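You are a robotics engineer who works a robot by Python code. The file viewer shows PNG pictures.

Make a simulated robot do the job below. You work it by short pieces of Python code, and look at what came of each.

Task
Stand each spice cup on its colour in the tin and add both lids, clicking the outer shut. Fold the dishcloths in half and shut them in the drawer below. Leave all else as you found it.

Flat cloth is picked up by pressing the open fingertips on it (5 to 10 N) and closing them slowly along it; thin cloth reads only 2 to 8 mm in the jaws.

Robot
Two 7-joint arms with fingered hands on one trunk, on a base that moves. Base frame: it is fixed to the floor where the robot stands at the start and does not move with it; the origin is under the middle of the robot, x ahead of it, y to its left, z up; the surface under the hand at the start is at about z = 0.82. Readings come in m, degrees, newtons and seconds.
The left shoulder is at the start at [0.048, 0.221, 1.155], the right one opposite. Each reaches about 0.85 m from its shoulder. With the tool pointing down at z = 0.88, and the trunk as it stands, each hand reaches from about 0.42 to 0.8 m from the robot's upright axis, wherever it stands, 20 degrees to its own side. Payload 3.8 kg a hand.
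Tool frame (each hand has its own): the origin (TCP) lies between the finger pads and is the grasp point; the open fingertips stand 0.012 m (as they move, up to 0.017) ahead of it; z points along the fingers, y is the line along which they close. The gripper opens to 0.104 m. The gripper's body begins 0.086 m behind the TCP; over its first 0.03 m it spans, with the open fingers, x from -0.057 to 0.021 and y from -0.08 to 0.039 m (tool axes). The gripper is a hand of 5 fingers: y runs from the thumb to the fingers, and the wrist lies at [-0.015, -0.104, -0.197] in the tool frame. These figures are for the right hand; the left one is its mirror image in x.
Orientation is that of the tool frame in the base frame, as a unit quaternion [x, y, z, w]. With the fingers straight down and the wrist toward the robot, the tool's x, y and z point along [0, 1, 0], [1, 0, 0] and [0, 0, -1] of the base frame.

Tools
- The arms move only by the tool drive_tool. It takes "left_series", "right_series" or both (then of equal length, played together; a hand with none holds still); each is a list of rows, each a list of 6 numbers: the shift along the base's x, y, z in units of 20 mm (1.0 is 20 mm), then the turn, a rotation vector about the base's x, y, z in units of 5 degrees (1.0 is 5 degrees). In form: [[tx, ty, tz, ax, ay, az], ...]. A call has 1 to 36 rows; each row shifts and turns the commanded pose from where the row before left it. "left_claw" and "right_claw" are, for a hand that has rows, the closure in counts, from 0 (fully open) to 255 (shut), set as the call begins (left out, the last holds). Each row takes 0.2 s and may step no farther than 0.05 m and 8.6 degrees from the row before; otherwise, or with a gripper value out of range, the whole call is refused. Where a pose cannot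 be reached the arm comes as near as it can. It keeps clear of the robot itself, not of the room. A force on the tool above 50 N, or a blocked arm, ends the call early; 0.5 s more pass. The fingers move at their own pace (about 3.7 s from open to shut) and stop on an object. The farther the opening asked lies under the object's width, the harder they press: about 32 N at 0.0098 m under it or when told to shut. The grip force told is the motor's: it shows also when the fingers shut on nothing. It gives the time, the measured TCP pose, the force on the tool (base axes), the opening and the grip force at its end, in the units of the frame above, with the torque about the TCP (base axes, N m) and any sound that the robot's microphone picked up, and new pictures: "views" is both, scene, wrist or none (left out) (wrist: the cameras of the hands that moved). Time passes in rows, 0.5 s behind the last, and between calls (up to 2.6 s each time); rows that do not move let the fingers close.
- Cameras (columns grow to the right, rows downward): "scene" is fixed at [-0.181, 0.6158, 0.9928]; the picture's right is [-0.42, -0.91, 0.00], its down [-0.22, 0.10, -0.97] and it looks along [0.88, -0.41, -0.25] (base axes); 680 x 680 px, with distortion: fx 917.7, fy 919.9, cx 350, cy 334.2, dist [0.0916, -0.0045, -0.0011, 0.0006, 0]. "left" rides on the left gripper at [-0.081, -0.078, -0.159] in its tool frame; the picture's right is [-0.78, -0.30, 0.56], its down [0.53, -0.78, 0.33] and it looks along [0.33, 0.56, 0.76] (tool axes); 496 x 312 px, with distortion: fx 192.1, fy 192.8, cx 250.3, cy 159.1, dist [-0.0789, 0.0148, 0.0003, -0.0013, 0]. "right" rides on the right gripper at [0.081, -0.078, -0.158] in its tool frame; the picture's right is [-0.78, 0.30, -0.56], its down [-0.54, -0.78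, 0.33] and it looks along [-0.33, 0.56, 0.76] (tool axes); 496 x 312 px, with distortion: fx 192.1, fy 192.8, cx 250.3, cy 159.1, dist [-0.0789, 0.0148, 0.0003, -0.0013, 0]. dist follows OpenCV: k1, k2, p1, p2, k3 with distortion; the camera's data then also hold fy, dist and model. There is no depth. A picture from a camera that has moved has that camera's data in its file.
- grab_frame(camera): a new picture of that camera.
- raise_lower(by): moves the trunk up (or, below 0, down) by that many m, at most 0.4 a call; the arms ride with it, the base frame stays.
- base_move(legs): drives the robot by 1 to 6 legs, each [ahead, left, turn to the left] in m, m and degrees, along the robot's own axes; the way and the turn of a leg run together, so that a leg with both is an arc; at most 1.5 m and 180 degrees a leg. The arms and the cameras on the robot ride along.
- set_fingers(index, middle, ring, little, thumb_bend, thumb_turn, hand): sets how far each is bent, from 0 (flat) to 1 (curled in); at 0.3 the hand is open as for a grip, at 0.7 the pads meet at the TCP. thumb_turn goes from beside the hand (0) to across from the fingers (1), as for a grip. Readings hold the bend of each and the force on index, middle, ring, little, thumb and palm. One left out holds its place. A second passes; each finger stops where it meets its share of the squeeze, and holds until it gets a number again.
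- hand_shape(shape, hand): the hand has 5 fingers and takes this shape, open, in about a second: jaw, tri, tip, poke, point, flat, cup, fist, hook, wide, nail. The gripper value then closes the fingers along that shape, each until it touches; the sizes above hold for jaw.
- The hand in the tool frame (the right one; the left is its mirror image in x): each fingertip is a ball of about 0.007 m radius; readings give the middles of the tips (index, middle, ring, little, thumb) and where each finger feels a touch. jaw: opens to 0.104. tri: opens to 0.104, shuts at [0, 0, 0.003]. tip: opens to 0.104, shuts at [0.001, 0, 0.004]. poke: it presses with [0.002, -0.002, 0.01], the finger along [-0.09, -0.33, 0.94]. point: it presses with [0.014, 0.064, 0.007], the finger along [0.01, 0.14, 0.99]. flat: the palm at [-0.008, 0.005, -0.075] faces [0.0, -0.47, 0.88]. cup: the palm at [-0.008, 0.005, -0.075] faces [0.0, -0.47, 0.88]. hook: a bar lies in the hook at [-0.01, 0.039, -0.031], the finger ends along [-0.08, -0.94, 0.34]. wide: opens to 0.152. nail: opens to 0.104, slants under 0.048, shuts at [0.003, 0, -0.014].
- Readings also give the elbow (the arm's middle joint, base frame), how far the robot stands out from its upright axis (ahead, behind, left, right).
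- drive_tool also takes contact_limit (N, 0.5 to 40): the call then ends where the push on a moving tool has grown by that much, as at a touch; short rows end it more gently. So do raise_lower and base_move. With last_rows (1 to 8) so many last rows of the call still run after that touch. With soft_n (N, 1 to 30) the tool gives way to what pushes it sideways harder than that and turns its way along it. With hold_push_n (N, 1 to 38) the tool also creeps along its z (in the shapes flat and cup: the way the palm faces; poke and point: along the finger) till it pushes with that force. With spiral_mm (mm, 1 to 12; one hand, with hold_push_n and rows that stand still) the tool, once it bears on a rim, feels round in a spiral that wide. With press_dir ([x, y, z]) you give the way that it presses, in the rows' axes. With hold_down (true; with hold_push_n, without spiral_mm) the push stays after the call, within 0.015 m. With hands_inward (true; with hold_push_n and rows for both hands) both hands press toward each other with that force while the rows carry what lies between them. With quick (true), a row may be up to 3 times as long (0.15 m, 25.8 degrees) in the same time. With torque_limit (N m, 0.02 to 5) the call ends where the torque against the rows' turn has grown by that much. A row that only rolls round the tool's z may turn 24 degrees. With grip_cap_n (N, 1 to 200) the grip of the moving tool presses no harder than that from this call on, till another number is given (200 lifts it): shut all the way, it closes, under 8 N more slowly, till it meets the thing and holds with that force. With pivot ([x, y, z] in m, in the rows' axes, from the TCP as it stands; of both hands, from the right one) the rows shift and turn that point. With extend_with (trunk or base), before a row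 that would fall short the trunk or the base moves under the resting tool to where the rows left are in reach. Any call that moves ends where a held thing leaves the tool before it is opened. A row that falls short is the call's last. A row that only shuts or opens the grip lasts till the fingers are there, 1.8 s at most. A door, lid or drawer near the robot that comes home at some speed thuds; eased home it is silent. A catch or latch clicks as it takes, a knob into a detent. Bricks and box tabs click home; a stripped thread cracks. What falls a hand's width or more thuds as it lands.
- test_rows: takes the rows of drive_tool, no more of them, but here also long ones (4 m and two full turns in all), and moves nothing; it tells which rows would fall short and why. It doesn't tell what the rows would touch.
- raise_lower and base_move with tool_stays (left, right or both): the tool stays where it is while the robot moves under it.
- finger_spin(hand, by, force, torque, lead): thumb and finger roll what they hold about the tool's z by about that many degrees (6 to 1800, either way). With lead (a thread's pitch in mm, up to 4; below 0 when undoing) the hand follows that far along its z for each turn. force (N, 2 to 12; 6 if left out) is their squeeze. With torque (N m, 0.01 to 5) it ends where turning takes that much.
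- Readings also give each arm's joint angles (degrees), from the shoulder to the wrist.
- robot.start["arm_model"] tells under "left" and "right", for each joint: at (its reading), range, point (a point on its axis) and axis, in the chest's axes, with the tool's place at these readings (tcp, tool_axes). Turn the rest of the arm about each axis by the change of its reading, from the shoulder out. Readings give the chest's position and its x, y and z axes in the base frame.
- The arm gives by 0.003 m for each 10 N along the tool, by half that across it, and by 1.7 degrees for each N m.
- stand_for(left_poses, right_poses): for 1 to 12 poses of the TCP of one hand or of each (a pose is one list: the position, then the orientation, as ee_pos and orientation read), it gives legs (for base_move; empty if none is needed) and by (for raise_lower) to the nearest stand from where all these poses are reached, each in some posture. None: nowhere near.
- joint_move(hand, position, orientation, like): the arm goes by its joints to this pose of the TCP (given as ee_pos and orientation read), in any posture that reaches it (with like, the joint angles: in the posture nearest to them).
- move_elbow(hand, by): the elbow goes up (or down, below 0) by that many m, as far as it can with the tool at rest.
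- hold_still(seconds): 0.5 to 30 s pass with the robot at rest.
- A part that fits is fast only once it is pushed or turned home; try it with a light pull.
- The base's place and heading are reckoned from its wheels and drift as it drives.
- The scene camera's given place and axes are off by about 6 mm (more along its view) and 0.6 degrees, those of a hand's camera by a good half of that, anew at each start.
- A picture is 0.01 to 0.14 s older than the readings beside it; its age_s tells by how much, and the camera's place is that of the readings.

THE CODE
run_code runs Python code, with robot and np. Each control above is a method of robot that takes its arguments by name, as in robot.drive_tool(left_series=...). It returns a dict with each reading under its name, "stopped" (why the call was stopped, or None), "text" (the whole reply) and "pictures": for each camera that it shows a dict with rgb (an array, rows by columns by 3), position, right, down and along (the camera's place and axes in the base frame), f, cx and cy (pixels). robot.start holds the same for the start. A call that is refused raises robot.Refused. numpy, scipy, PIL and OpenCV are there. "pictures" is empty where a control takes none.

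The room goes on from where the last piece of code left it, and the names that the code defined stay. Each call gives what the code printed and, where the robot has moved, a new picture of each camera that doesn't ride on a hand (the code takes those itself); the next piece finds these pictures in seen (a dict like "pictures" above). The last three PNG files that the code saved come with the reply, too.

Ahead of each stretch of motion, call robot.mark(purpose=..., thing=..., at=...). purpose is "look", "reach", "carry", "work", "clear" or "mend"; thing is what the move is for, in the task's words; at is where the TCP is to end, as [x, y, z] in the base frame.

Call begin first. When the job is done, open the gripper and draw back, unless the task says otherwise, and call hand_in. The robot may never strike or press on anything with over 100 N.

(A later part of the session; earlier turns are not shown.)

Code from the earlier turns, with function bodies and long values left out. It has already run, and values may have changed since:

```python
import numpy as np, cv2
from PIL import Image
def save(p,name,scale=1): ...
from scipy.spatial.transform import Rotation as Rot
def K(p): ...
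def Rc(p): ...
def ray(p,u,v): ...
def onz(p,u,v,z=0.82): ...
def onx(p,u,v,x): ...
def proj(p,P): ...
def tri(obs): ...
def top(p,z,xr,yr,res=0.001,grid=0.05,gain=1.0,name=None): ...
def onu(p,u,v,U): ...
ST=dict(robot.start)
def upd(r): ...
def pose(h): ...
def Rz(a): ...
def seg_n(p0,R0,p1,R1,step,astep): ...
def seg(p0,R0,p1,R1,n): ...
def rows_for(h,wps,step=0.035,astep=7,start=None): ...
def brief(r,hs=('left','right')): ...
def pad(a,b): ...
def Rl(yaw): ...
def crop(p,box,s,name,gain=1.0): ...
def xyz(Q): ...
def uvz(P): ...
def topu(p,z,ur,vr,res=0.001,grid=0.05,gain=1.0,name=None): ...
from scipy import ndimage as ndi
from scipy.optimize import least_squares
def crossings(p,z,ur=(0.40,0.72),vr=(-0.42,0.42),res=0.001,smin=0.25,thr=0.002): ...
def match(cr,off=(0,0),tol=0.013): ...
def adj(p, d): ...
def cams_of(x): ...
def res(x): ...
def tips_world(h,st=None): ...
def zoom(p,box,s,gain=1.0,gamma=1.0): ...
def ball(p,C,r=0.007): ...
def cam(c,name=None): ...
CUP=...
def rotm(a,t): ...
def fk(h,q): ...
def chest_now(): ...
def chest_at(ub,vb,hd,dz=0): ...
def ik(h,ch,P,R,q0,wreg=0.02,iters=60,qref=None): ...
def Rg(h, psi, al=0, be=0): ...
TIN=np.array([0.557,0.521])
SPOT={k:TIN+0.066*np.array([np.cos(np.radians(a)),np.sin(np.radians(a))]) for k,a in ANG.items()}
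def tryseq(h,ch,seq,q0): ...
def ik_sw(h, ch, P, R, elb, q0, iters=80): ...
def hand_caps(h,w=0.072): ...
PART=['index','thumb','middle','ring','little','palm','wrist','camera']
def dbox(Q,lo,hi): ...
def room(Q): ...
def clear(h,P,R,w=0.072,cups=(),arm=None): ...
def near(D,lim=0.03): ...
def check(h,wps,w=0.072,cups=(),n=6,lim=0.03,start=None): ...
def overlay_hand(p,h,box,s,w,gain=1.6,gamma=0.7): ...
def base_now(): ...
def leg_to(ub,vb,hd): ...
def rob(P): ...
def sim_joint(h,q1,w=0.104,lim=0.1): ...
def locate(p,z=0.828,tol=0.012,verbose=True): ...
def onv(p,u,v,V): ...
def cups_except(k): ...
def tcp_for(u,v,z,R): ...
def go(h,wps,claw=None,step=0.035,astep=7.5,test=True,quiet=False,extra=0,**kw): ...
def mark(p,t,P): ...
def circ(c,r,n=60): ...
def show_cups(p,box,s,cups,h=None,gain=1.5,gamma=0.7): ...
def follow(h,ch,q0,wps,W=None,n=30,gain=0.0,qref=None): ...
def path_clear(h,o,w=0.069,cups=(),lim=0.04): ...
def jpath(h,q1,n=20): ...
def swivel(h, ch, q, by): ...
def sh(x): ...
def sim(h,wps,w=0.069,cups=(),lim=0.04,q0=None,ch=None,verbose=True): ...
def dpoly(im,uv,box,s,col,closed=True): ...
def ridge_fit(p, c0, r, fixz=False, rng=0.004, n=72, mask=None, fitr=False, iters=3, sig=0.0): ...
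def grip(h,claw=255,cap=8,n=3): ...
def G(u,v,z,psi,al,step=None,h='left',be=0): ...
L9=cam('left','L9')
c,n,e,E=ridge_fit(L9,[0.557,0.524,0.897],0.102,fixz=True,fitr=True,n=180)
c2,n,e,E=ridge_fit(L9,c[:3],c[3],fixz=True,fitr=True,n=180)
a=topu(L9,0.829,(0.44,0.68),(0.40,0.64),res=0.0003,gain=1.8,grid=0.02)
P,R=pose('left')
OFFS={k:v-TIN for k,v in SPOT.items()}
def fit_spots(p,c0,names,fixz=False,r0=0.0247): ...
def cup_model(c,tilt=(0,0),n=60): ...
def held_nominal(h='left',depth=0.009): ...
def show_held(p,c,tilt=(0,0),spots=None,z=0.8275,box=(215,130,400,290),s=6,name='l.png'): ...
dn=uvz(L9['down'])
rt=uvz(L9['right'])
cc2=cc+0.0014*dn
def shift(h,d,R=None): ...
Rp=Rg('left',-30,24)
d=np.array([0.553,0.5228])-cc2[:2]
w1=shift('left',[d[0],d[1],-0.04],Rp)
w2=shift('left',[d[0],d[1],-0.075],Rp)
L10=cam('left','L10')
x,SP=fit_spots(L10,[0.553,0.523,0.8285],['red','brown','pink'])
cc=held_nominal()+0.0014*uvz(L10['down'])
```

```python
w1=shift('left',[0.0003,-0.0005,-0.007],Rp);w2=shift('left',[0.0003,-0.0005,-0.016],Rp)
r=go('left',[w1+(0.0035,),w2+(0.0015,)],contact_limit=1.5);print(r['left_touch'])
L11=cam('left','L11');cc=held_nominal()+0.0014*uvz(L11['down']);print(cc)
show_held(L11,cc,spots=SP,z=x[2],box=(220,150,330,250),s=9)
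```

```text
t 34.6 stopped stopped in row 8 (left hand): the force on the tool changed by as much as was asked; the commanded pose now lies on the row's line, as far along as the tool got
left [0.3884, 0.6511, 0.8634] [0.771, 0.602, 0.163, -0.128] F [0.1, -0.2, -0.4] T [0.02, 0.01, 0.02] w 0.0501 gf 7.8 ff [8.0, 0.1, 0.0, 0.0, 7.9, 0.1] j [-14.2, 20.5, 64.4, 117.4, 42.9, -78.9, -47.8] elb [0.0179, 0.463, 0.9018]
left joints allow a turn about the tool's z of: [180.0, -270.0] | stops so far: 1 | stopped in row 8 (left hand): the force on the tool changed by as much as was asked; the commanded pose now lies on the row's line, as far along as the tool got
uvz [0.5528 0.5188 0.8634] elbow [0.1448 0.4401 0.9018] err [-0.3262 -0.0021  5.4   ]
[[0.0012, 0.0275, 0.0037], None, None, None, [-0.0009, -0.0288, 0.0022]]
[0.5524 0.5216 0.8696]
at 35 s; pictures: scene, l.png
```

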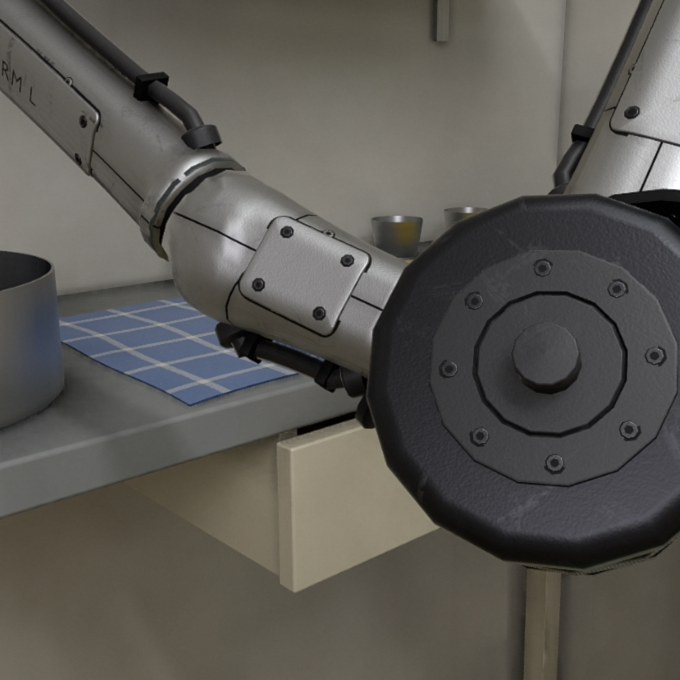

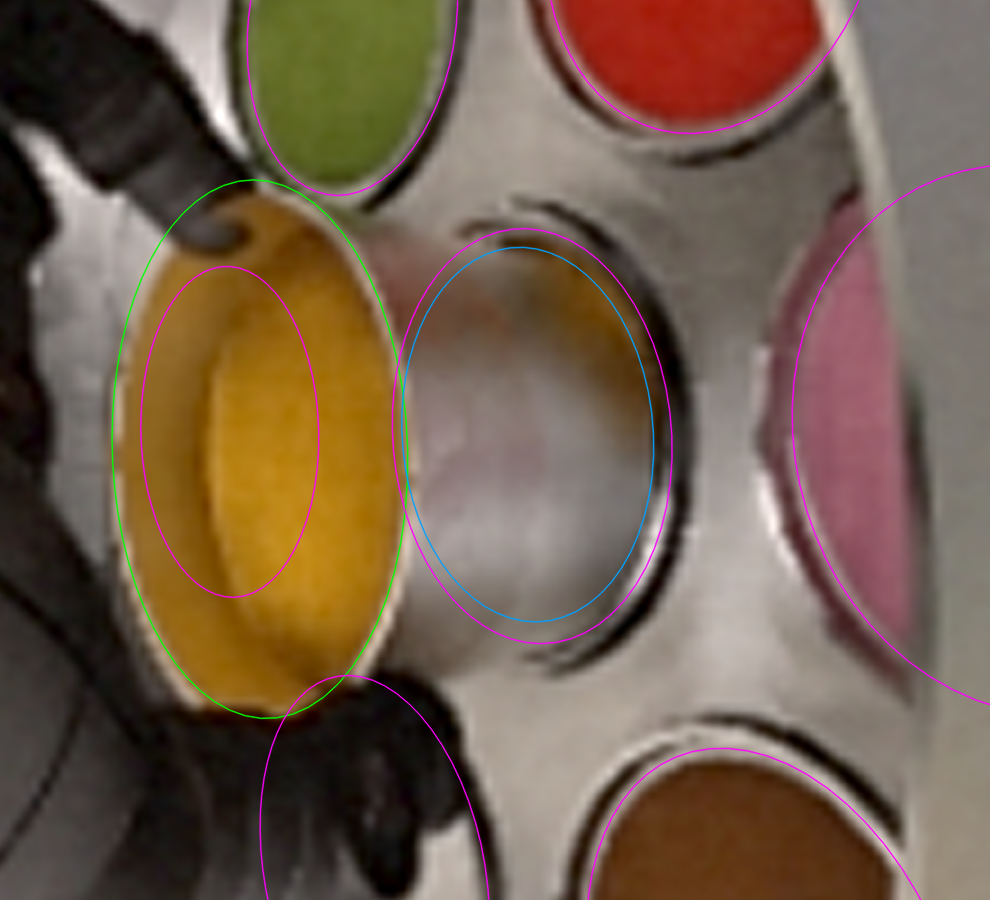

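```python
w=G(0.53,0.48,0.935,-35,24)
mark('clear','yellow spice cup',w[0])
r=upd(robot.drive_tool(left_series=[[0.]*6],left_claw=88));brief(r,('left',))
r=go('left',[shift('left',[0,0,0.03])+(0.015,),shift('left',[0,0,0.06])+(0.03,),w])
L12=cam('left','L12');x,SP=fit_spots(L12,[0.553,0.523,0.8285],['red','brown','pink','green'])
c,n,e,E=ridge_fit(L12,[*SP['yellow'],x[2]+0.04],0.0283,fixz=True,fitr=True);print('cup',c,n,e)
show_held(L12,[*SP['yellow'],x[2]+0.04],spots=SP,z=x[2],box=(220,130,400,310),s=6)
```

```text
t 36.7 stopped None
left [0.3886, 0.6512, 0.8637] [0.771, 0.602, 0.163, -0.129] F [0.1, -0.1, -0.1] T [0.0, 0.0, 0.02] w 0.0701 gf 0.1 ff [0.1, 0.0, 0.0, 0.0, 0.1, 0.0] j [-14.2, 20.5, 64.4, 117.4, 42.9, -78.9, -47.8] elb [0.0179, 0.463, 0.9018]
left joints allow a turn about the tool's z of: [180.0, -270.0] | stops so far: 1
t 38.2 stopped None
left [0.3763, 0.6051, 0.9392] [0.795, 0.57, 0.168, -0.121] F [0.4, -0.1, -0.2] T [0.02, 0.04, 0.03] w 0.0701 gf 0.1 ff [0.1, 0.0, 0.0, 0.0, 0.0, 0.1] j [-14.5, 24.5, 68.4, 128.8, 49.2, -91.4, -42.2] elb [0.024, 0.4811, 0.9121]
left joints allow a turn about the tool's z of: [120.0, -280.0] | stops so far: 1
uvz [0.5285 0.4779 0.9392] elbow [0.1557 0.4558 0.9121] err [-0.3331 -0.8551  0.5458]
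spots [ 0.5565  0.5248  0.826  -1.641   0.0252] 62 med 0.45987087491560635 mm
cup [0.5539 0.5264 0.866  0.0289] 49 0.24594629749427027
at 38 s; pictures: scene, l.png
```

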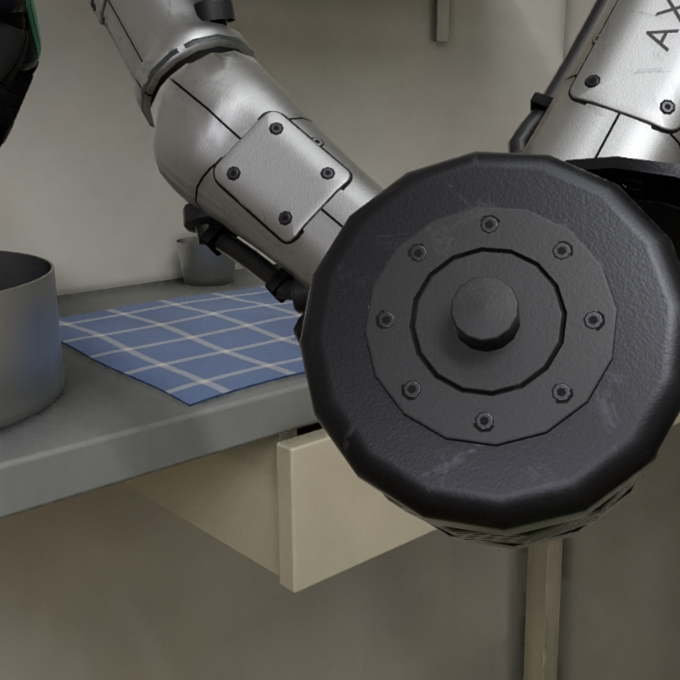

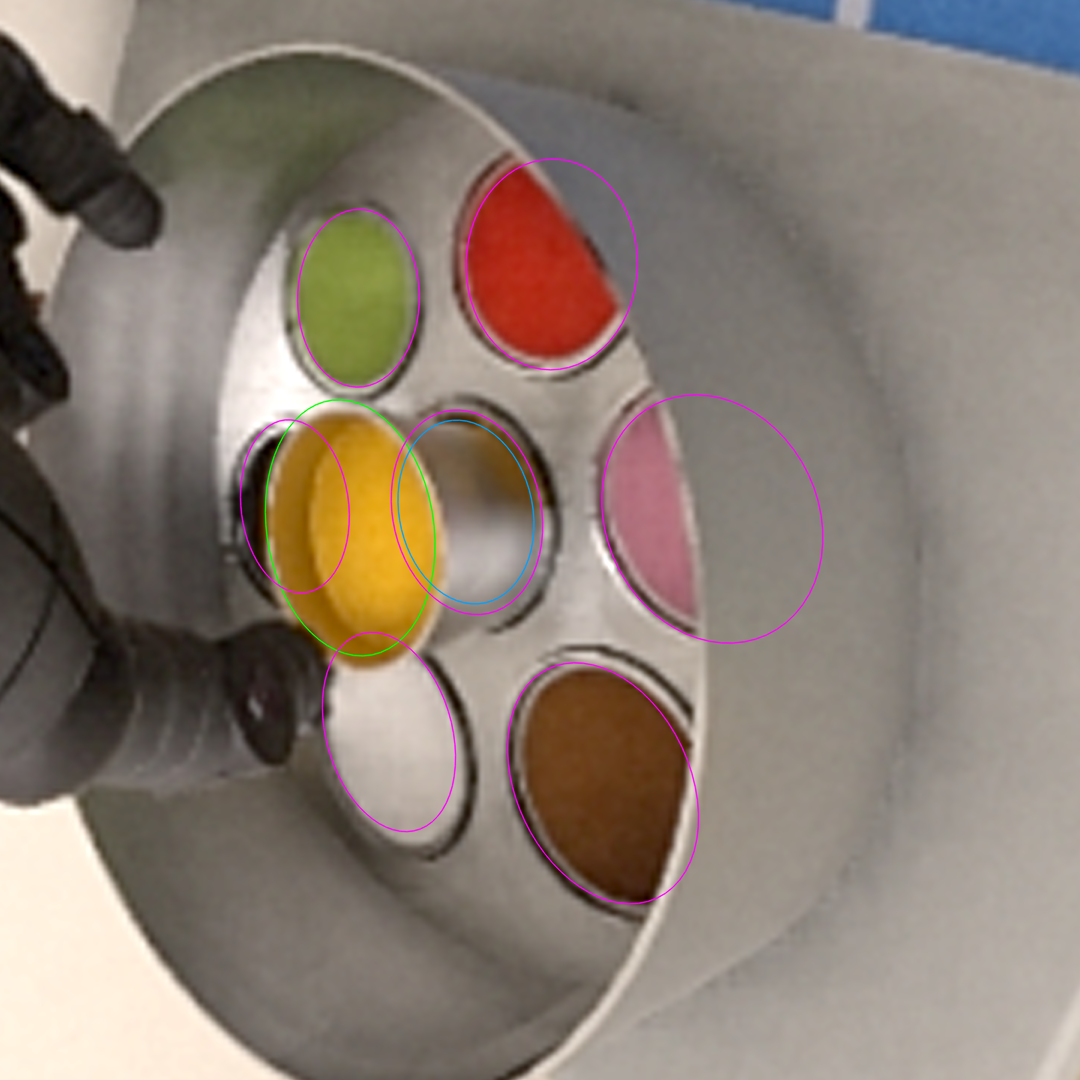

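```python
CUP['yellow']=(*SPOT['yellow'],0.869);CUP['green']=(0.7315,-0.3465)
def hand_caps(h,w=0.072):
    t=w/2+0.007
    fingers=[([(0,t,.004),(.003,t+.008,-.014),(.007,min(t+.010,.054),-.038),(.009,.03,-.08)],[.0065,.007,.008,.010]),
      ([(0,-t,.004),(0,-t-.004,-.018),(0,-.047,-.055),(0,-.05,-.10)],[.007,.009,.012,.018]),
      ([(-.01,.03,-.085),(-.01,.028,-.04),(-.009,.003,-.038),(-.009,-.004,-.05)],[.01,.008,.007,.007]),
      ([(-.028,.028,-.088),(-.027,.024,-.045),(-.026,.0,-.044)],[.01,.008,.007]),
      ([(-.046,.02,-.09),(-.044,.018,-.054),(-.04,0,-.053)],[.011,.008,.007]),
      ([(-.042,.01,-.1),(-.032,-.055,-.108),(.004,-.06,-.108),(.004,.015,-.1)],[.016]*4),
      ([(-.015,-.055,-.135),(-.015,-.104,-.197)],[.034,.048]),
      ([(.085,-.083,-.167),(.04,-.085,-.168)],[.024,.012])]
    P=[];Rr=[];I=[]
    for j,(pts,rs) in enumerate(fingers):
        pts=np.array(pts)
        for i in range(len(pts)-1):
            for s in np.linspace(0,1,6):P.append(pts[i]+(pts[i+1]-pts[i])*s);Rr.append(rs[i]+(rs[i+1]-rs[i])*s);I.append(j)
    P=np.array(P)
    if h=='left':P[:,0]*=-1
    return P,np.array(Rr),np.array(I)
for psi,al,be in((-90,22,0),(-80,24,0),(-70,26,0),(-100,22,0),(-90,18,0),(-100,18,0)):
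    w=G(*CUP['green'],0.858,psi,al,be=be);print(psi,al,near(clear('left',*w,0.069,cups_except('green')),0.03))
for psi,al in((-120,22),(-110,22),(-100,22),(-95,22)):
    w=G(*SPOT['green'],0.860,psi,al);print('place',psi,al,near(clear('left',*w,0.066,cups_except('green')),0.03))
wps0=[G(0.50,0.40,0.93,-45,22),G(0.52,0.30,0.885,-60,22)]
o,D=sim('left',wps0,cups=list(CUP.items()))
for stand in((0.10,0.01,-30),(0.11,0.0,-30),(0.09,0.0,-34)):
    print(stand);chA=chest_at(*stand)
    wps=[G(0.66,-0.15,0.89,-85,22),G(0.715,-0.34,0.885,-90,22),G(*CUP['green'],0.858,-90,22),G(0.66,-0.25,0.885,-88,22),G(0.62,0.05,0.885,-80,22),G(0.52,0.3,0.90,-75,22),G(0.51,0.36,0.945,-80,22),G(0.56,0.47,0.945,-100,22),G(*SPOT['green'],0.945,-105,22),G(*SPOT['green'],0.86,-105,22)]
    o1,D=sim('left',wps,cups=cups_except('green'),q0=o[-1][0],ch=chA)
```

```text
-90 22 {'wall': (0.0124, 'little'), 'side': (0.004, 'index'), 'door': (0.004, 'index'), 'counter': (0.024, 'thumb')}
-80 24 {'wall': (0.012, 'little'), 'side': (0.0007, 'index'), 'door': (0.0007, 'index'), 'counter': (0.024, 'thumb')}
-70 26 {'wall': (0.0121, 'little'), 'side': (-0.0013, 'index'), 'door': (-0.0013, 'index'), 'counter': (0.024, 'thumb')}
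-100 22 {'wall': (0.0158, 'little'), 'side': (0.0086, 'index'), 'door': (0.0086, 'index'), 'counter': (0.024, 'thumb')}
-90 18 {'wall': (0.0076, 'little'), 'side': (0.004, 'index'), 'door': (0.004, 'index'), 'counter': (0.024, 'thumb')}
-100 18 {'wall': (0.0111, 'little'), 'side': (0.0082, 'index'), 'door': (0.0082, 'index'), 'bracket': (0.0253, 'wrist'), 'counter': (0.024, 'thumb')}
place -120 22 {'counter': (0.026, 'thumb'), 'tin': (0.0168, 'thumb')}
place -110 22 {'counter': (0.026, 'thumb'), 'tin': (0.0116, 'index')}
place -100 22 {'counter': (0.026, 'thumb'), 'tin': (0.006, 'index'), 'yellow': (0.023, 'thumb')}
place -95 22 {'counter': (0.026, 'thumb'), 'tin': (0.003, 'index'), 'yellow': (0.0194, 'thumb')}
  wp 0 [-16.  20.  63. 139.  53. -94. -42.] elb [0.14 0.44 0.9 ] err 0.0001
  wp 1 [-15.  21.  44. 137.  48. -86. -45.] elb [0.15 0.43 0.9 ] err 0.0001
   {'tin': (0.0257, 'thumb', 6)}
(0.1, 0.01, -30)
  wp 0 [ 34.  18. -18. 107.  31. -83. -35.] elb [0.42 0.18 0.92] err 0.0001
  wp 1 [ 65.  -4. -27.  52.  28. -63. -44.] elb [0.46 0.02 1.02] err 0.0001
  wp 2 [ 68.  -6. -26.  39.  30. -56. -48.] elb [0.46 0.01 1.04] err 0.0001
  wp 3 [ 45.   8. -26.  90.  26. -77. -35.] elb [0.44 0.11 0.94] err 0.0001
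  wp 4 [ -1.  33.  15. 133.  48. -82. -41.] elb [0.33 0.33 0.91] err 0.0000
  wp 5 [-32.  13.  72. 138.  83. -92. -76.] elb [0.15 0.35 0.94] err 0.0000
  wp 6 [ -34.   21.   85.  128.   96. -102.  -81.] elb [0.17 0.38 0.95] err 0.0000
  wp 7 [ -35.   43.   85.   89.  100. -114. -111.] elb [0.25 0.44 1.01] err 0.0000
  wp 8 [ -33.   57.   78.   71.  100. -113. -121.] elb [0.31 0.45 1.05] err 0.0000
  wp 9 [ -31.   52.   68.   68.   97. -105. -129.] elb [0.3  0.44 1.03] err 0.0000
   {'wall': (0.0125, 'little', 29), 'side': (0.004, 'index', 29), 'door': (0.004, 'index', 29), 'shelf': (0.0348, 'forearm', 9), 'counter': (0.0178, 'forearm', 7), 'tin': (0.0079, 'index', 95), 'yellow': (0.0272, 'thumb', 99), 'pink': (0.021, 'thumb', 13)}
(0.11, 0.0, -30)
  wp 0 [ 32.  19. -17. 111.  31. -84. -35.] elb [0.43 0.18 0.91] err 0.0001
  wp 1 [ 61.  -2. -27.  59.  27. -66. -42.] elb [0.46 0.02 1.  ] err 0.0001
  wp 2 [ 64.  -4. -27.  48.  28. -60. -46.] elb [0.47 0.01 1.01] err 0.0001
  wp 3 [ 43.   9. -26.  94.  26. -79. -34.] elb [0.44 0.1  0.93] err 0.0001
  wp 4 [ -5.  32.  18. 135.  49. -82. -42.] elb [0.32 0.32 0.91] err 0.0000
  wp 5 [-34.  11.  75. 137.  85. -93. -78.] elb [0.15 0.33 0.94] err 0.0000
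  wp 6 [ -35.   19.   87.  127.   97. -102.  -83.] elb [0.17 0.37 0.96] err 0.0000
  wp 7 [ -37.   43.   86.   88.  101. -114. -113.] elb [0.25 0.43 1.02] err 0.0000
  wp 8 [ -36.   56.   80.   71.  100. -114. -122.] elb [0.31 0.44 1.05] err 0.0000
  wp 9 [ -33.   52.   69.   67.   98. -106. -131.] elb [0.3  0.43 1.03] err 0.0000
   {'wall': (0.0125, 'little', 29), 'side': (0.004, 'index', 29), 'door': (0.004, 'index', 29), 'shelf': (0.0348, 'forearm', 9), 'counter': (0.0152, 'forearm', 7), 'tin': (0.0079, 'index', 95), 'yellow': (0.0272, 'thumb', 99), 'white': (0.037, 'index', 5), 'pink': (0.0209, 'thumb', 13)}
(0.09, 0.0, -34)
  wp 0 [ 30.  23. -12. 110.  33. -83. -36.] elb [0.42 0.18 0.91] err 0.0001
  wp 1 [ 61.   2. -24.  59.  28. -67. -43.] elb [0.46 0.02 1.  ] err 0.0001
  wp 2 [ 63.   1. -24.  49.  29. -60. -47.] elb [0.46 0.01 1.01] err 0.0001
  wp 3 [ 42.  13. -22.  94.  27. -79. -35.] elb [0.44 0.1  0.93] err 0.0001
  wp 4 [ -7.  32.  25. 134.  51. -82. -44.] elb [0.31 0.32 0.91] err 0.0000
  wp 5 [-33.  10.  78. 135.  85. -93. -79.] elb [0.15 0.33 0.94] err 0.0000
  wp 6 [ -36.   19.   90.  124.   97. -103.  -84.] elb [0.17 0.36 0.96] err 0.0000
  wp 7 [ -39.   42.   90.   84.  100. -115. -115.] elb [0.26 0.42 1.02] err 0.0000
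  wp 8 [ -39.   56.   85.   65.   99. -115. -125.] elb [0.32 0.43 1.06] err 0.0000
  wp 9 [ -35.   52.   73.   62.   97. -107. -133.] elb [0.31 0.42 1.03] err 0.0000
   {'wall': (0.0125, 'little', 29), 'side': (0.004, 'index', 29), 'door': (0.004, 'index', 29), 'shelf': (0.0348, 'forearm', 9), 'counter': (0.019, 'forearm', 7), 'tin': (0.0079, 'index', 95), 'yellow': (0.0272, 'thumb', 99), 'pink': (0.0209, 'thumb', 13)}
at 38 s; pictures: none, as the robot has not moved
```

```python
_clear_old=clear
def clear(h,P,R,w=0.072,cups=(),arm=None):
    C,rr,I=hand_caps(h,w);Q=uvz(np.array(P)+R.apply(C));nm=[PART[i] for i in I]
    if arm is not None:
        e,wr=arm;Q=np.vstack([Q,[e+(wr-e)*s for s in np.linspace(0,1,10)]]);rr=np.r_[rr,.075,.06,np.linspace(.052,.046,8)];nm+=['elbow']+['forearm']*9
    D=room(Q)
    for k,c in cups:
        rho=np.hypot(Q[:,0]-c[0],Q[:,1]-c[1]);zt=c[2] if len(c)>2 else 0.867
        D[k]=np.hypot(np.maximum(rho-(0.0287-0.14*np.clip(zt-Q[:,2],0,.04)),0),np.maximum(Q[:,2]-zt,0))
    D.pop('door') if Q[:,0].min()>0.3 else None
    return {k:(round(float((d-rr).min()),4),nm[int(np.argmin(d-rr))]) for k,d in D.items()}
chA=chest_at(0.105,0.005,-30)
wpsG=[G(0.65,-0.15,0.895,-88,20),G(0.712,-0.338,0.885,-98,20),G(*CUP['green'],0.858,-98,20),G(0.66,-0.25,0.885,-92,20),G(0.62,0.05,0.885,-80,20),G(0.52,0.3,0.90,-75,20),G(0.50,0.36,0.945,-80,20),G(0.56,0.47,0.945,-100,20),G(*SPOT['green'],0.945,-108,20),G(*SPOT['green'],0.86,-108,20)]
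for by in(0.03,0.06):
    o2=swivel('left',chest_now(),o[-1][0],by);print(by,sh(o2[-1]))
    o1,D=sim('left',wpsG,cups=cups_except('green'),q0=o2[-1][0],ch=chA)
```

```text
0.03 [-23.  29.  44. 137.  53. -78. -39.] elb [0.14 0.48 0.93]
  wp 0 [ 37.  29. -24. 109.  41. -80. -29.] elb [0.45 0.21 0.94] err 0.0001
  wp 1 [ 67.   1. -34.  52.  43. -64. -50.] elb [0.48 0.03 1.03] err 0.0001
  wp 2 [ 71.  -3. -33.  36.  46. -57. -58.] elb [0.48 0.01 1.05] err 0.0001
  wp 3 [ 49.  16. -33.  90.  38. -75. -33.] elb [0.47 0.13 0.96] err 0.0001
  wp 4 [ -8.  49.  15. 133.  57. -71. -32.] elb [0.35 0.38 0.97] err 0.0000
  wp 5 [-43.  16.  73. 136.  90. -85. -75.] elb [0.13 0.37 0.97] err 0.0000
  wp 6 [-44.  20.  87. 128. 102. -96. -83.] elb [0.14 0.39 0.99] err 0.0000
  wp 7 [ -45.   45.   85.   88.  106. -109. -112.] elb [0.24 0.45 1.04] err 0.0000
  wp 8 [ -44.   60.   79.   68.  106. -112. -125.] elb [0.31 0.45 1.07] err 0.0000
  wp 9 [ -40.   57.   66.   65.  106. -103. -133.] elb [0.3  0.45 1.05] err 0.0000
   {'wall': (0.0128, 'little', 29), 'side': (0.0075, 'index', 29), 'shelf': (0.03, 'wrist', 9), 'bracket': (0.0327, 'wrist', 29), 'counter': (0.024, 'thumb', 29), 'tin': (0.0096, 'index', 95), 'yellow': (0.0294, 'thumb', 99), 'pink': (0.0248, 'thumb', 14)}
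0.06 [-30.  35.  46. 137.  56. -72. -34.] elb [0.14 0.51 0.96]
  wp 0 [ 41.  35. -31. 109.  46. -75. -24.] elb [0.47 0.23 0.96] err 0.0001
  wp 1 [ 69.   4. -41.  52.  49. -62. -48.] elb [0.49 0.04 1.03] err 0.0001
  wp 2 [ 73.  -1. -40.  36.  51. -56. -56.] elb [0.48 0.02 1.05] err 0.0001
  wp 3 [ 53.  21. -40.  90.  42. -71. -29.] elb [0.48 0.14 0.97] err 0.0001
  wp 4 [-18.  67.  18. 133.  63. -57. -23.] elb [0.37 0.42 1.04] err 0.0000
  wp 5 [-51.  19.  73. 136.  94. -77. -75.] elb [0.12 0.39 1.01] err 0.0000
  wp 6 [-52.  21.  87. 128. 106. -89. -84.] elb [0.12 0.4  1.02] err 0.0000
  wp 7 [ -52.   45.   86.   88.  111. -105. -114.] elb [0.23 0.45 1.06] err 0.0000
  wp 8 [ -51.   60.   80.   68.  111. -108. -126.] elb [0.3  0.46 1.09] err 0.0000
  wp 9 [ -47.   59.   66.   65.  111. -100. -134.] elb [0.3  0.45 1.07] err 0.0000
   {'wall': (0.0128, 'little', 29), 'side': (0.0075, 'index', 29), 'shelf': (0.03, 'wrist', 9), 'bracket': (0.0327, 'wrist', 29), 'counter': (0.024, 'thumb', 29), 'tin': (0.0096, 'index', 95), 'yellow': (0.0294, 'thumb', 99), 'pink': (0.0248, 'thumb', 14)}
at 38 s; pictures: none, as the robot has not moved
```

```python
mark('reach','green spice cup',G(*CUP['green'],0.858,-98,20)[0])
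r=go('left',wps0)
r=upd(robot.move_elbow(hand='left',by=0.03));brief(r,('left',))
leg=leg_to(0.105,0.005,-30);print(leg)
r=upd(robot.base_move(legs=[leg]));brief(r);print(base_now(),ST['stands out'],uvz(ST['left_ee_pos']),uvz(ST['right_ee_pos']),uvz(ST['right_elbow']))
L13=cam('left','L13');R13=cam('right','R13');locate(L13,tol=0.02);save(R13,'r.png',2)
```

```text
t 40.0 stopped None
left [0.4165, 0.431, 0.8878] [0.905, 0.381, 0.175, -0.071] F [0.2, 0.0, -0.1] T [-0.01, 0.01, 0.0] w 0.0701 gf 0.0 ff [0.1, 0.0, 0.1, 0.0, 0.0, 0.0] j [-14.1, 20.5, 43.9, 136.7, 48.9, -85.9, -46.1] elb [0.0242, 0.455, 0.8968]
left joints allow a turn about the tool's z of: [140.0, -20.0] | stops so far: 1
uvz [0.5192 0.2995 0.8878] elbow [0.1487 0.4307 0.8968] err [ 0.376   0.3679 -0.9087]
t 40.7 stopped None
left [0.4161, 0.4317, 0.8885] [0.905, 0.381, 0.176, -0.071] F [0.4, -0.1, -0.1] T [0.01, 0.04, 0.01] w 0.0701 gf 0.0 ff [0.1, 0.1, 0.1, 0.0, 0.0, 0.0] j [-22.2, 28.0, 44.6, 136.8, 53.3, -78.4, -40.1] elb [0.0081, 0.4951, 0.927]
stops so far: 1
[0.15863524609629484, -0.04374200145664285, 2.1999999999999993]
t 42.6 stopped None
left [0.5457, 0.3662, 0.8885] [0.897, 0.399, 0.175, -0.073] F [0.0, 0.0, -0.1] T [-0.01, 0.0, 0.0] w 0.0701 gf 0.0 ff [0.0, 0.0, 0.1, 0.1, 0.0, 0.1] j [-22.2, 27.9, 44.6, 136.8, 53.3, -78.4, -40.2] elb [0.136, 0.413, 0.9261]
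right [0.4348, -0.1724, 0.8696] [0.668, 0.744, 0.001, 0.002] F [-0.4, -0.1, -0.4] T [0.04, -0.08, 0.01] w 0.104 gf 0.0 ff [0.0, 0.1, 0.1, 0.0, 0.0, 0.0] j [1.7, 14.5, -14.9, 143.4, 11.7, -95.5, 6.1] elb [0.0781, -0.2562, 0.866]
stops so far: 1
(np.float64(0.10856252358541646), np.float64(0.006737096760912394), -29.8) [0.44, 0.36, 0.47, 0.35] [0.6255 0.2016 0.8885] [ 0.3704 -0.2856  0.8696] [ 0.0045 -0.2678  0.866 ]
27 centre [0.5882 0.1231 0.8282] offset [ 0.      0.0015 -0.0017 -0.0688] rms px 0.13550587324841942
at 43 s; pictures: scene, r.png
```

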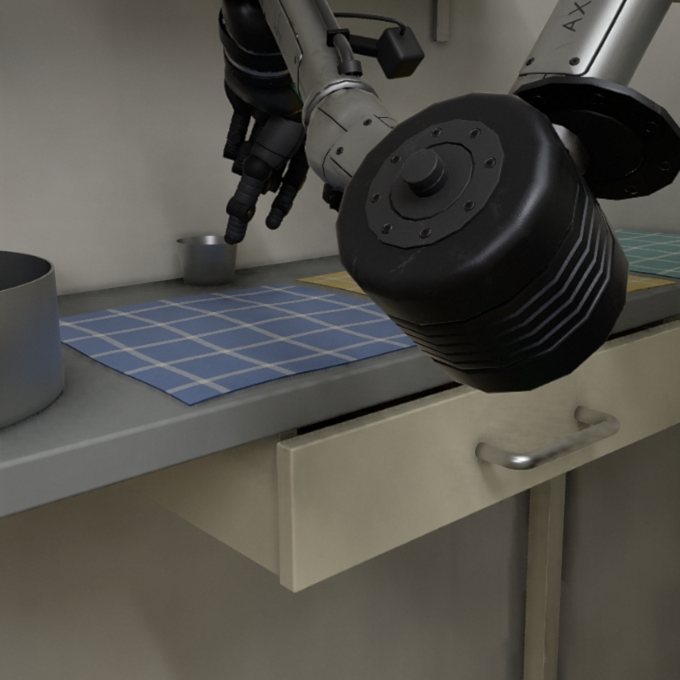

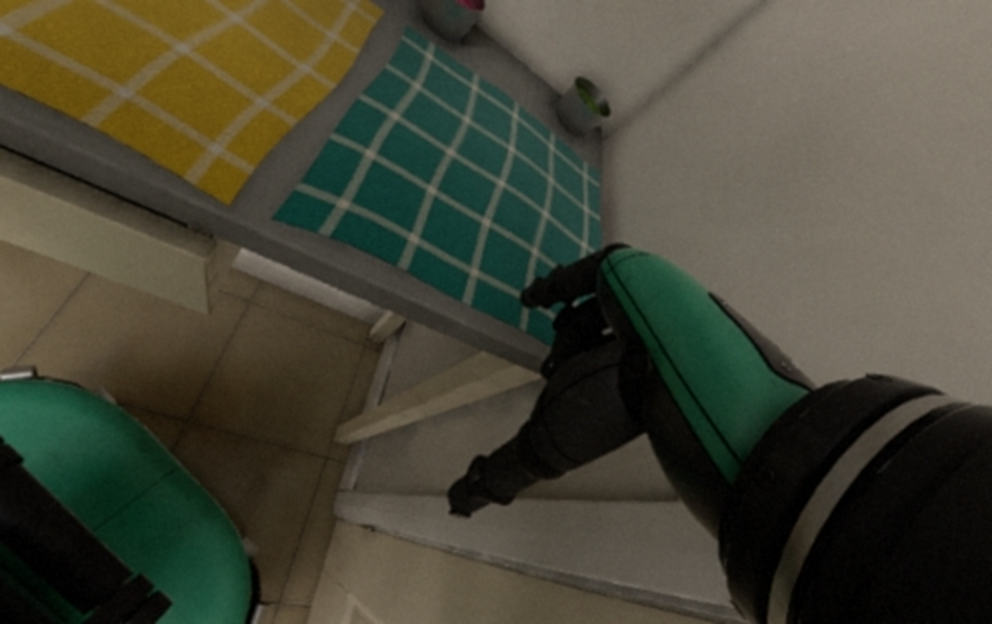

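```python
wps=[G(0.65,-0.15,0.895,-88,20),G(0.70,-0.30,0.888,-98,20),G(0.714,-0.335,0.884,-98,20,0.02)]
o,D=sim('left',wps,cups=list(CUP.items()));assert min(v[0] for v in D.values())>0.008
r=go('left',wps)
def look_cup(k,name,z=0.867,off=(0,0.002),box=(180,90,350,280)):
    p=cam('left',name);c0=[CUP[k][0]+off[0],CUP[k][1]+off[1],z]
    try: locate(p)
    except Exception as e: print('no landmarks')
    c,n,e,E=ridge_fit(p,c0,0.0283,fixz=True,fitr=True);print('fixz',c,n,e)
    c2,n,e,E2=ridge_fit(p,c0,0.0283);print('fixr',c2,n,e)
    im=show_cups(p,box,6,[c[:3]],'left')
    for q in E:cv2.circle(im,tuple(((q-box[:2])*6).astype(int)),2,(255,0,255),-1)
    dpoly(im,proj(p,xyz(np.array([[u,-0.41,0.827] for u in np.linspace(0.6,0.771,8)]+[[0.771,v,0.827] for v in np.linspace(-0.41,c[1]+0.05,60)]))),box,6,(255,255,0),False)
    Image.fromarray(im).save('l.png');return p,c,c2
L14,c,c2=look_cup('green','L14')
```

```text
wp 0 [ 37.  28. -24. 110.  41. -80. -30.] elb [0.45 0.21 0.94] err 0.0000
  wp 1 [ 60.   8. -33.  69.  43. -70. -46.] elb [0.48 0.07 0.99] err 0.0000
  wp 2 [ 66.   2. -34.  54.  43. -65. -50.] elb [0.48 0.04 1.02] err 0.0000
   {'wall': (0.0302, 'little', 29), 'side': (0.0189, 'index', 29), 'shelf': (0.03, 'wrist', 9), 'bracket': (0.0388, 'wrist', 25), 'counter': (0.0289, 'elbow', 7), 'pink': (0.0241, 'thumb', 15), 'green': (0.0122, 'index', 27)}
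t 46.7 stopped None
left [0.7784, -0.1253, 0.8875] [0.982, 0.068, 0.173, -0.012] F [0.2, 0.2, -0.1] T [-0.05, 0.01, -0.02] w 0.0701 gf 0.0 ff [0.1, 0.0, 0.0, 0.2, 0.0, 0.1] j [66.6, 2.9, -35.7, 54.0, 44.7, -64.6, -49.1] elb [0.456, 0.1711, 1.022]
left joints allow a turn about the tool's z of: [20.0, -120.0] | stops so far: 1
uvz [ 0.7137 -0.335   0.8875] elbow [0.4855 0.0388 1.022 ] err [ 1.0754  0.108  -0.2588]
5 centre [ 0.5941 -0.288   0.8281] offset [ 0.0036  0.0018 -0.0001 -0.3953] rms px 0.2841882270725136
fixz [ 0.7387 -0.3485  0.867   0.0292] 69 0.18700731371438767
fixr [ 0.7342 -0.3452  0.8713  0.0283] 69 0.19539590529848
at 47 s; pictures: scene, l.png
```

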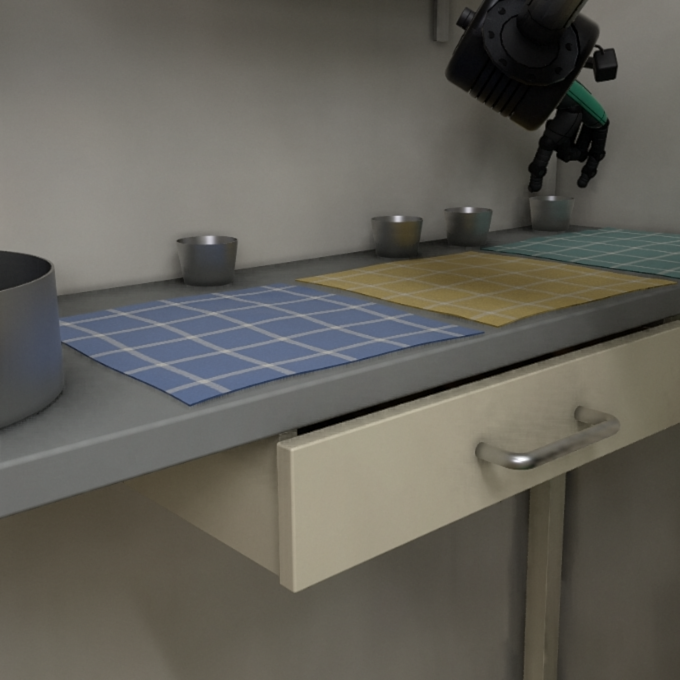

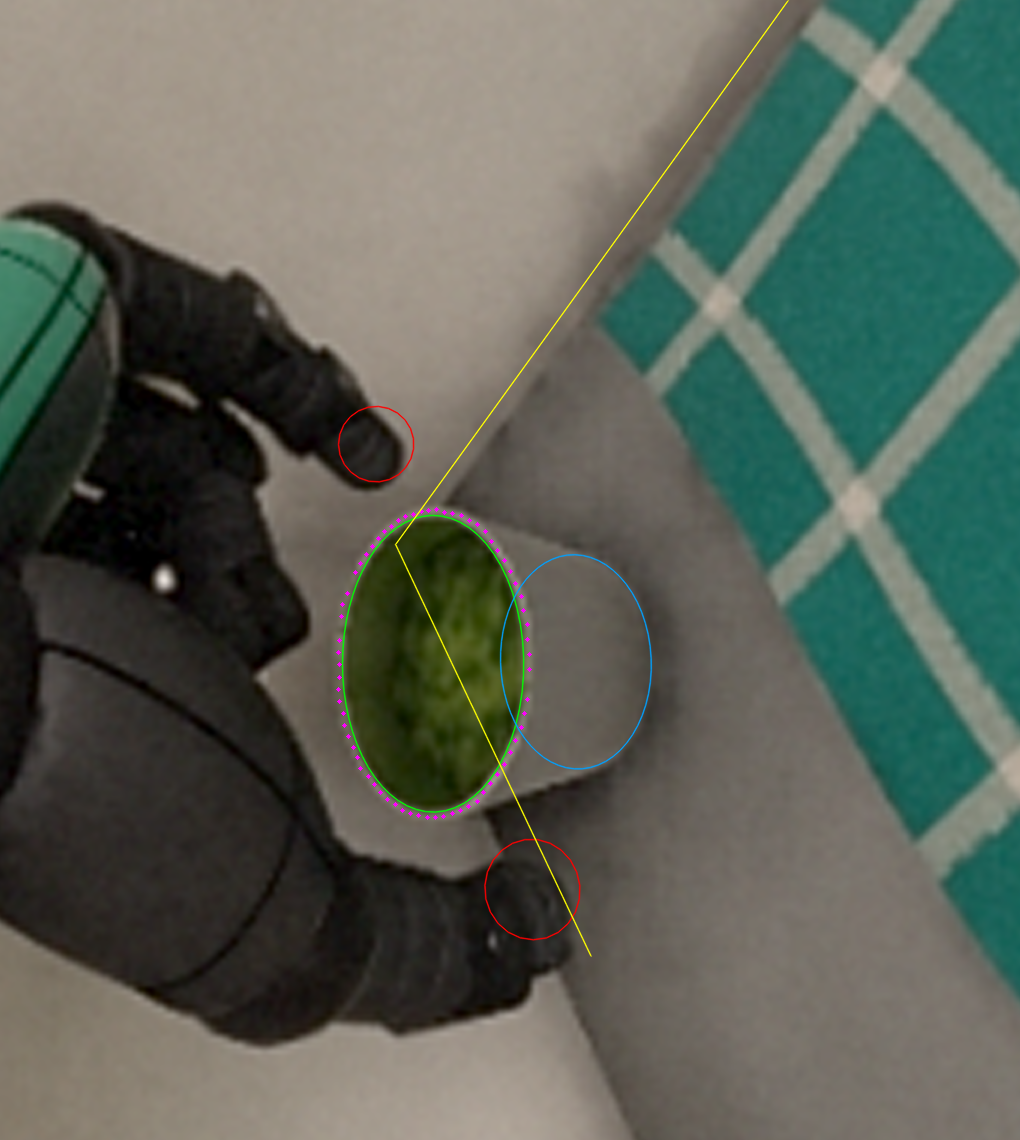

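```python
f=lambda a,b:uvz(onz(L14,a/6+180,b/6+90,0.827))
print(f(490,818),f(620,1110),f(450,497),f(545,375),f(640,255))
cg=(0.7365,-0.3468)
wps=[G(cg[0]-0.004,cg[1]+0.003,0.873,-104,21,0.012),G(cg[0],cg[1]+0.0015,0.8595,-104,21,0.007)]
o,D=sim('left',wps,w=0.067,cups=[('green',cg)])
r=go('left',wps,claw=96,contact_limit=3)
if r['stopped'] is None:
    r=grip('left',150,8,n=2)
    L15=cam('left','L15');show_held(L15,held_nominal(),box=(200,140,330,260),s=7)
```

```text
[ 0.781  -0.3363  0.827 ] [ 0.7818 -0.272   0.827 ] [ 0.7471 -0.4043  0.827 ] [ 0.705 -0.403  0.827] [ 0.6689 -0.4015  0.827 ]
  wp 0 [ 71.  -0. -34.  40.  50. -61. -63.] elb [0.49 0.02 1.05] err 0.0001
  wp 1 [ 72.  -2. -34.  35.  51. -59. -66.] elb [0.48 0.01 1.05] err 0.0001
   {'wall': (0.011, 'little', 19), 'side': (0.0129, 'index', 19), 'bracket': (0.0193, 'wrist', 19), 'counter': (0.0255, 'thumb', 19), 'green': (0.0037, 'index', 13)}
t 48.6 stopped None
left [0.8015, -0.1291, 0.8626] [0.983, 0.018, 0.181, -0.004] F [0.1, 0.1, -0.1] T [-0.02, 0.0, -0.01] w 0.0671 gf 0.0 ff [0.0, 0.1, 0.0, 0.0, 0.2, 0.0] j [72.2, -1.8, -33.6, 35.4, 51.0, -58.9, -66.0] elb [0.461, 0.1459, 1.0492]
left joints allow a turn about the tool's z of: [0.0, -120.0] | stops so far: 1
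uvz [ 0.7349 -0.345   0.8626] elbow [0.4834 0.0132 1.0492] err [-0.2142 -0.1332 -0.6343]
t 49.9 stopped None
left [0.8014, -0.1291, 0.8628] [0.983, 0.018, 0.182, -0.004] F [0.0, 0.0, 0.1] T [-0.01, 0.01, -0.01] w 0.051 gf 8.5 ff [7.0, 0.0, 0.1, 0.0, 6.9, 0.0] j [72.2, -1.8, -33.7, 35.5, 50.9, -58.9, -65.9] elb [0.461, 0.1459, 1.0492]
left joints allow a turn about the tool's z of: [0.0, -120.0] | stops so far: 1
{'left_fingertips': [[0.0001, 0.0347, 0.0039], [0.0088, -0.0036, -0.0532], [0.0252, -0.0067, -0.061], [0.0364, -0.0078, -0.0669], [-0.0003, -0.0329, 0.0037]], 'left_touch': [[0.0011, 0.0292, 0.0045], None, None, None, [0.0004, -0.0269, 0.004]]}
at 50 s; pictures: scene, l.png
```

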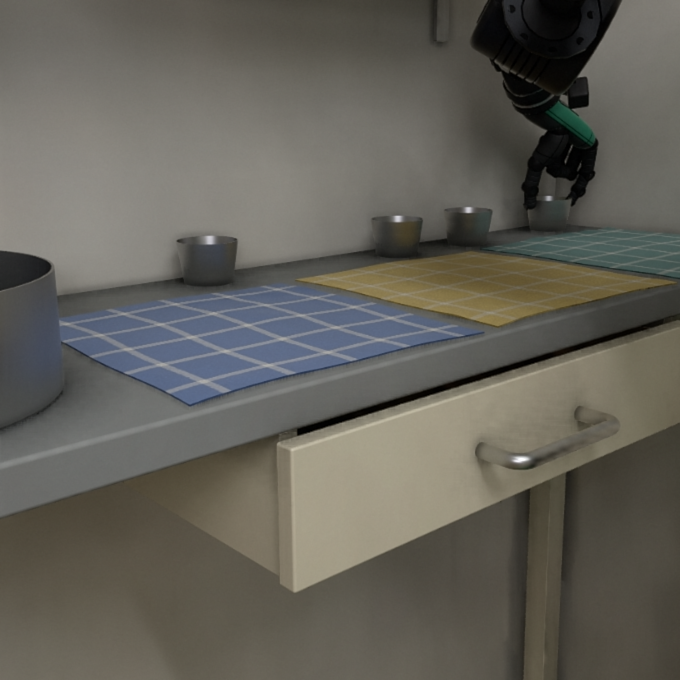

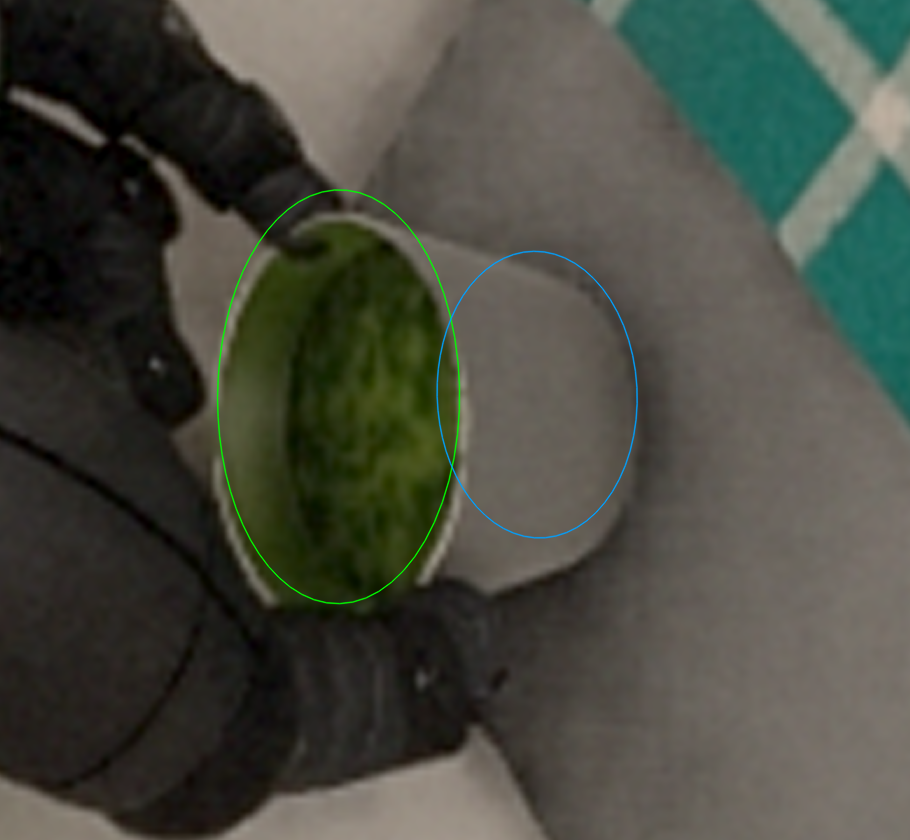

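```python
TINF=np.array([0.554,0.522])
def spot(k):return TINF+OFFS[k]
wps=[G(0.725,-0.338,0.874,-103,21,0.01),G(0.64,-0.25,0.89,-95,21),G(0.61,0.05,0.89,-80,21,0.045),G(0.52,0.29,0.905,-75,21,0.04),G(0.50,0.35,0.945,-80,21),G(0.56,0.46,0.945,-100,21),G(*spot('green'),0.943,-110,21,0.025)]
o,D=sim('left',wps,w=0.056,cups=cups_except('green'));assert min(v[0] for v in D.values())>0.008
print(len(rows_for('left',wps)))
mark('carry','green spice cup',G(*spot('green'),0.86,-110,21)[0])
r=go('left',wps);print(r['left_touch'])
def fit_held(p,c0,n=72):
    g=p['rgb'].astype(float).min(2);x=np.r_[c0,0,0];d=uvz(np.array(xyz(c0))-p['position']);d/=np.linalg.norm(d)
    rim=lambda x:proj(p,xyz(x[:3]+Rot.from_rotvec([x[3],x[4],0],degrees=True).apply(circ([0,0,0],0.0287,n))))
    dn=uvz(p['down']);x[:3]+=0.002*dn
    for W in(3,2,1.5):
        uv=rim(x);t=np.roll(uv,-1,0)-np.roll(uv,1,0);nrm=np.stack([t[:,1],-t[:,0]],1);nrm/=np.linalg.norm(nrm,axis=1)[:,None];ss=np.arange(-W,W+.01,0.1)
        f=lambda dd:ndi.map_coordinates(g,[(uv[:,1,None]+(ss+dd)*nrm[:,1,None]),(uv[:,0,None]+(ss+dd)*nrm[:,0,None])],order=3,mode='nearest')
        resp=f(0)-np.maximum(f(-1.6),f(1.6));k=resp.argmax(1);ok=(resp.max(1)>3)&(k>0)&(k<len(ss)-1);E=uv+ss[k][:,None]*nrm
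        s=least_squares(lambda y:np.r_[((rim(y)-E)*nrm).sum(1)[ok]/0.4,(y[:3]-c0)@d/0.0007,(y[:3]-c0)/0.004,y[3:]/2],x,loss='soft_l1',x_scale=[.001]*3+[1,1]);x=s.x
    b=cup_model(x[:3],x[3:])[2];print('held rim',x[:3],'tilt',x[3:],'foot',b,'n',ok.sum(),'nominal',c0);return x,b
L16=cam('left','L16');xh,foot=fit_held(L16,held_nominal())
x,SP=fit_spots(L16,[*TINF,0.829],['red','green','black','white','pink'])
show_held(L16,xh[:3],xh[3:],spots=SP,z=x[2],box=(200,90,440,310),s=5)
```

```text
wp 0 [ 68.   2. -35.  47.  49. -63. -59.] elb [0.49 0.03 1.03] err 0.0001
  wp 1 [ 48.  18. -35.  96.  39. -76. -32.] elb [0.47 0.14 0.95] err 0.0001
  wp 2 [-12.  50.  18. 137.  57. -71. -30.] elb [0.34 0.39 0.97] err 0.0001
  wp 3 [-43.  16.  74. 139.  90. -84. -74.] elb [0.13 0.37 0.97] err 0.0001
  wp 4 [-45.  19.  87. 130. 103. -94. -83.] elb [0.14 0.38 0.99] err 0.0001
  wp 5 [ -46.   43.   86.   90.  107. -108. -112.] elb [0.24 0.44 1.04] err 0.0001
  wp 6 [ -45.   59.   80.   68.  107. -113. -128.] elb [0.31 0.45 1.07] err 0.0001
   {'wall': (0.0125, 'little', 0), 'side': (0.0189, 'index', 0), 'shelf': (0.0332, 'wrist', 54), 'bracket': (0.0203, 'wrist', 0), 'counter': (0.0266, 'thumb', 0), 'tin': (0.0391, 'thumb', 53)}
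31
t 56.6 stopped None
left [0.4523, 0.6388, 0.946] [0.983, -0.035, 0.179, 0.007] F [0.1, 0.0, -0.5] T [-0.02, -0.01, -0.01] w 0.0507 gf 8.2 ff [7.2, 0.1, 0.1, 0.0, 7.3, 0.0] j [-46.2, 59.9, 80.1, 67.4, 107.9, -112.1, -127.6] elb [0.1739, 0.5191, 1.0758]
left joints allow a turn about the tool's z of: [50.0, -280.0] | stops so far: 1
uvz [0.6109 0.4894 0.946 ] elbow [0.3102 0.4511 1.0758] err [ 1.0342  0.1852 -0.7343]
[[0.001, 0.0293, 0.0053], None, None, None, [0.0004, -0.027, 0.0035]]
held rim [0.6157 0.4901 0.9506] tilt [ 0.7148 -0.4731] foot [0.616  0.4906 0.9106] n 52 nominal [0.6125 0.4875 0.9511]
spots [0.5573 0.5262 0.8274 0.5335 0.0241] 210 med 0.38994875548982455 mm
at 57 s; pictures: scene, l.png
```

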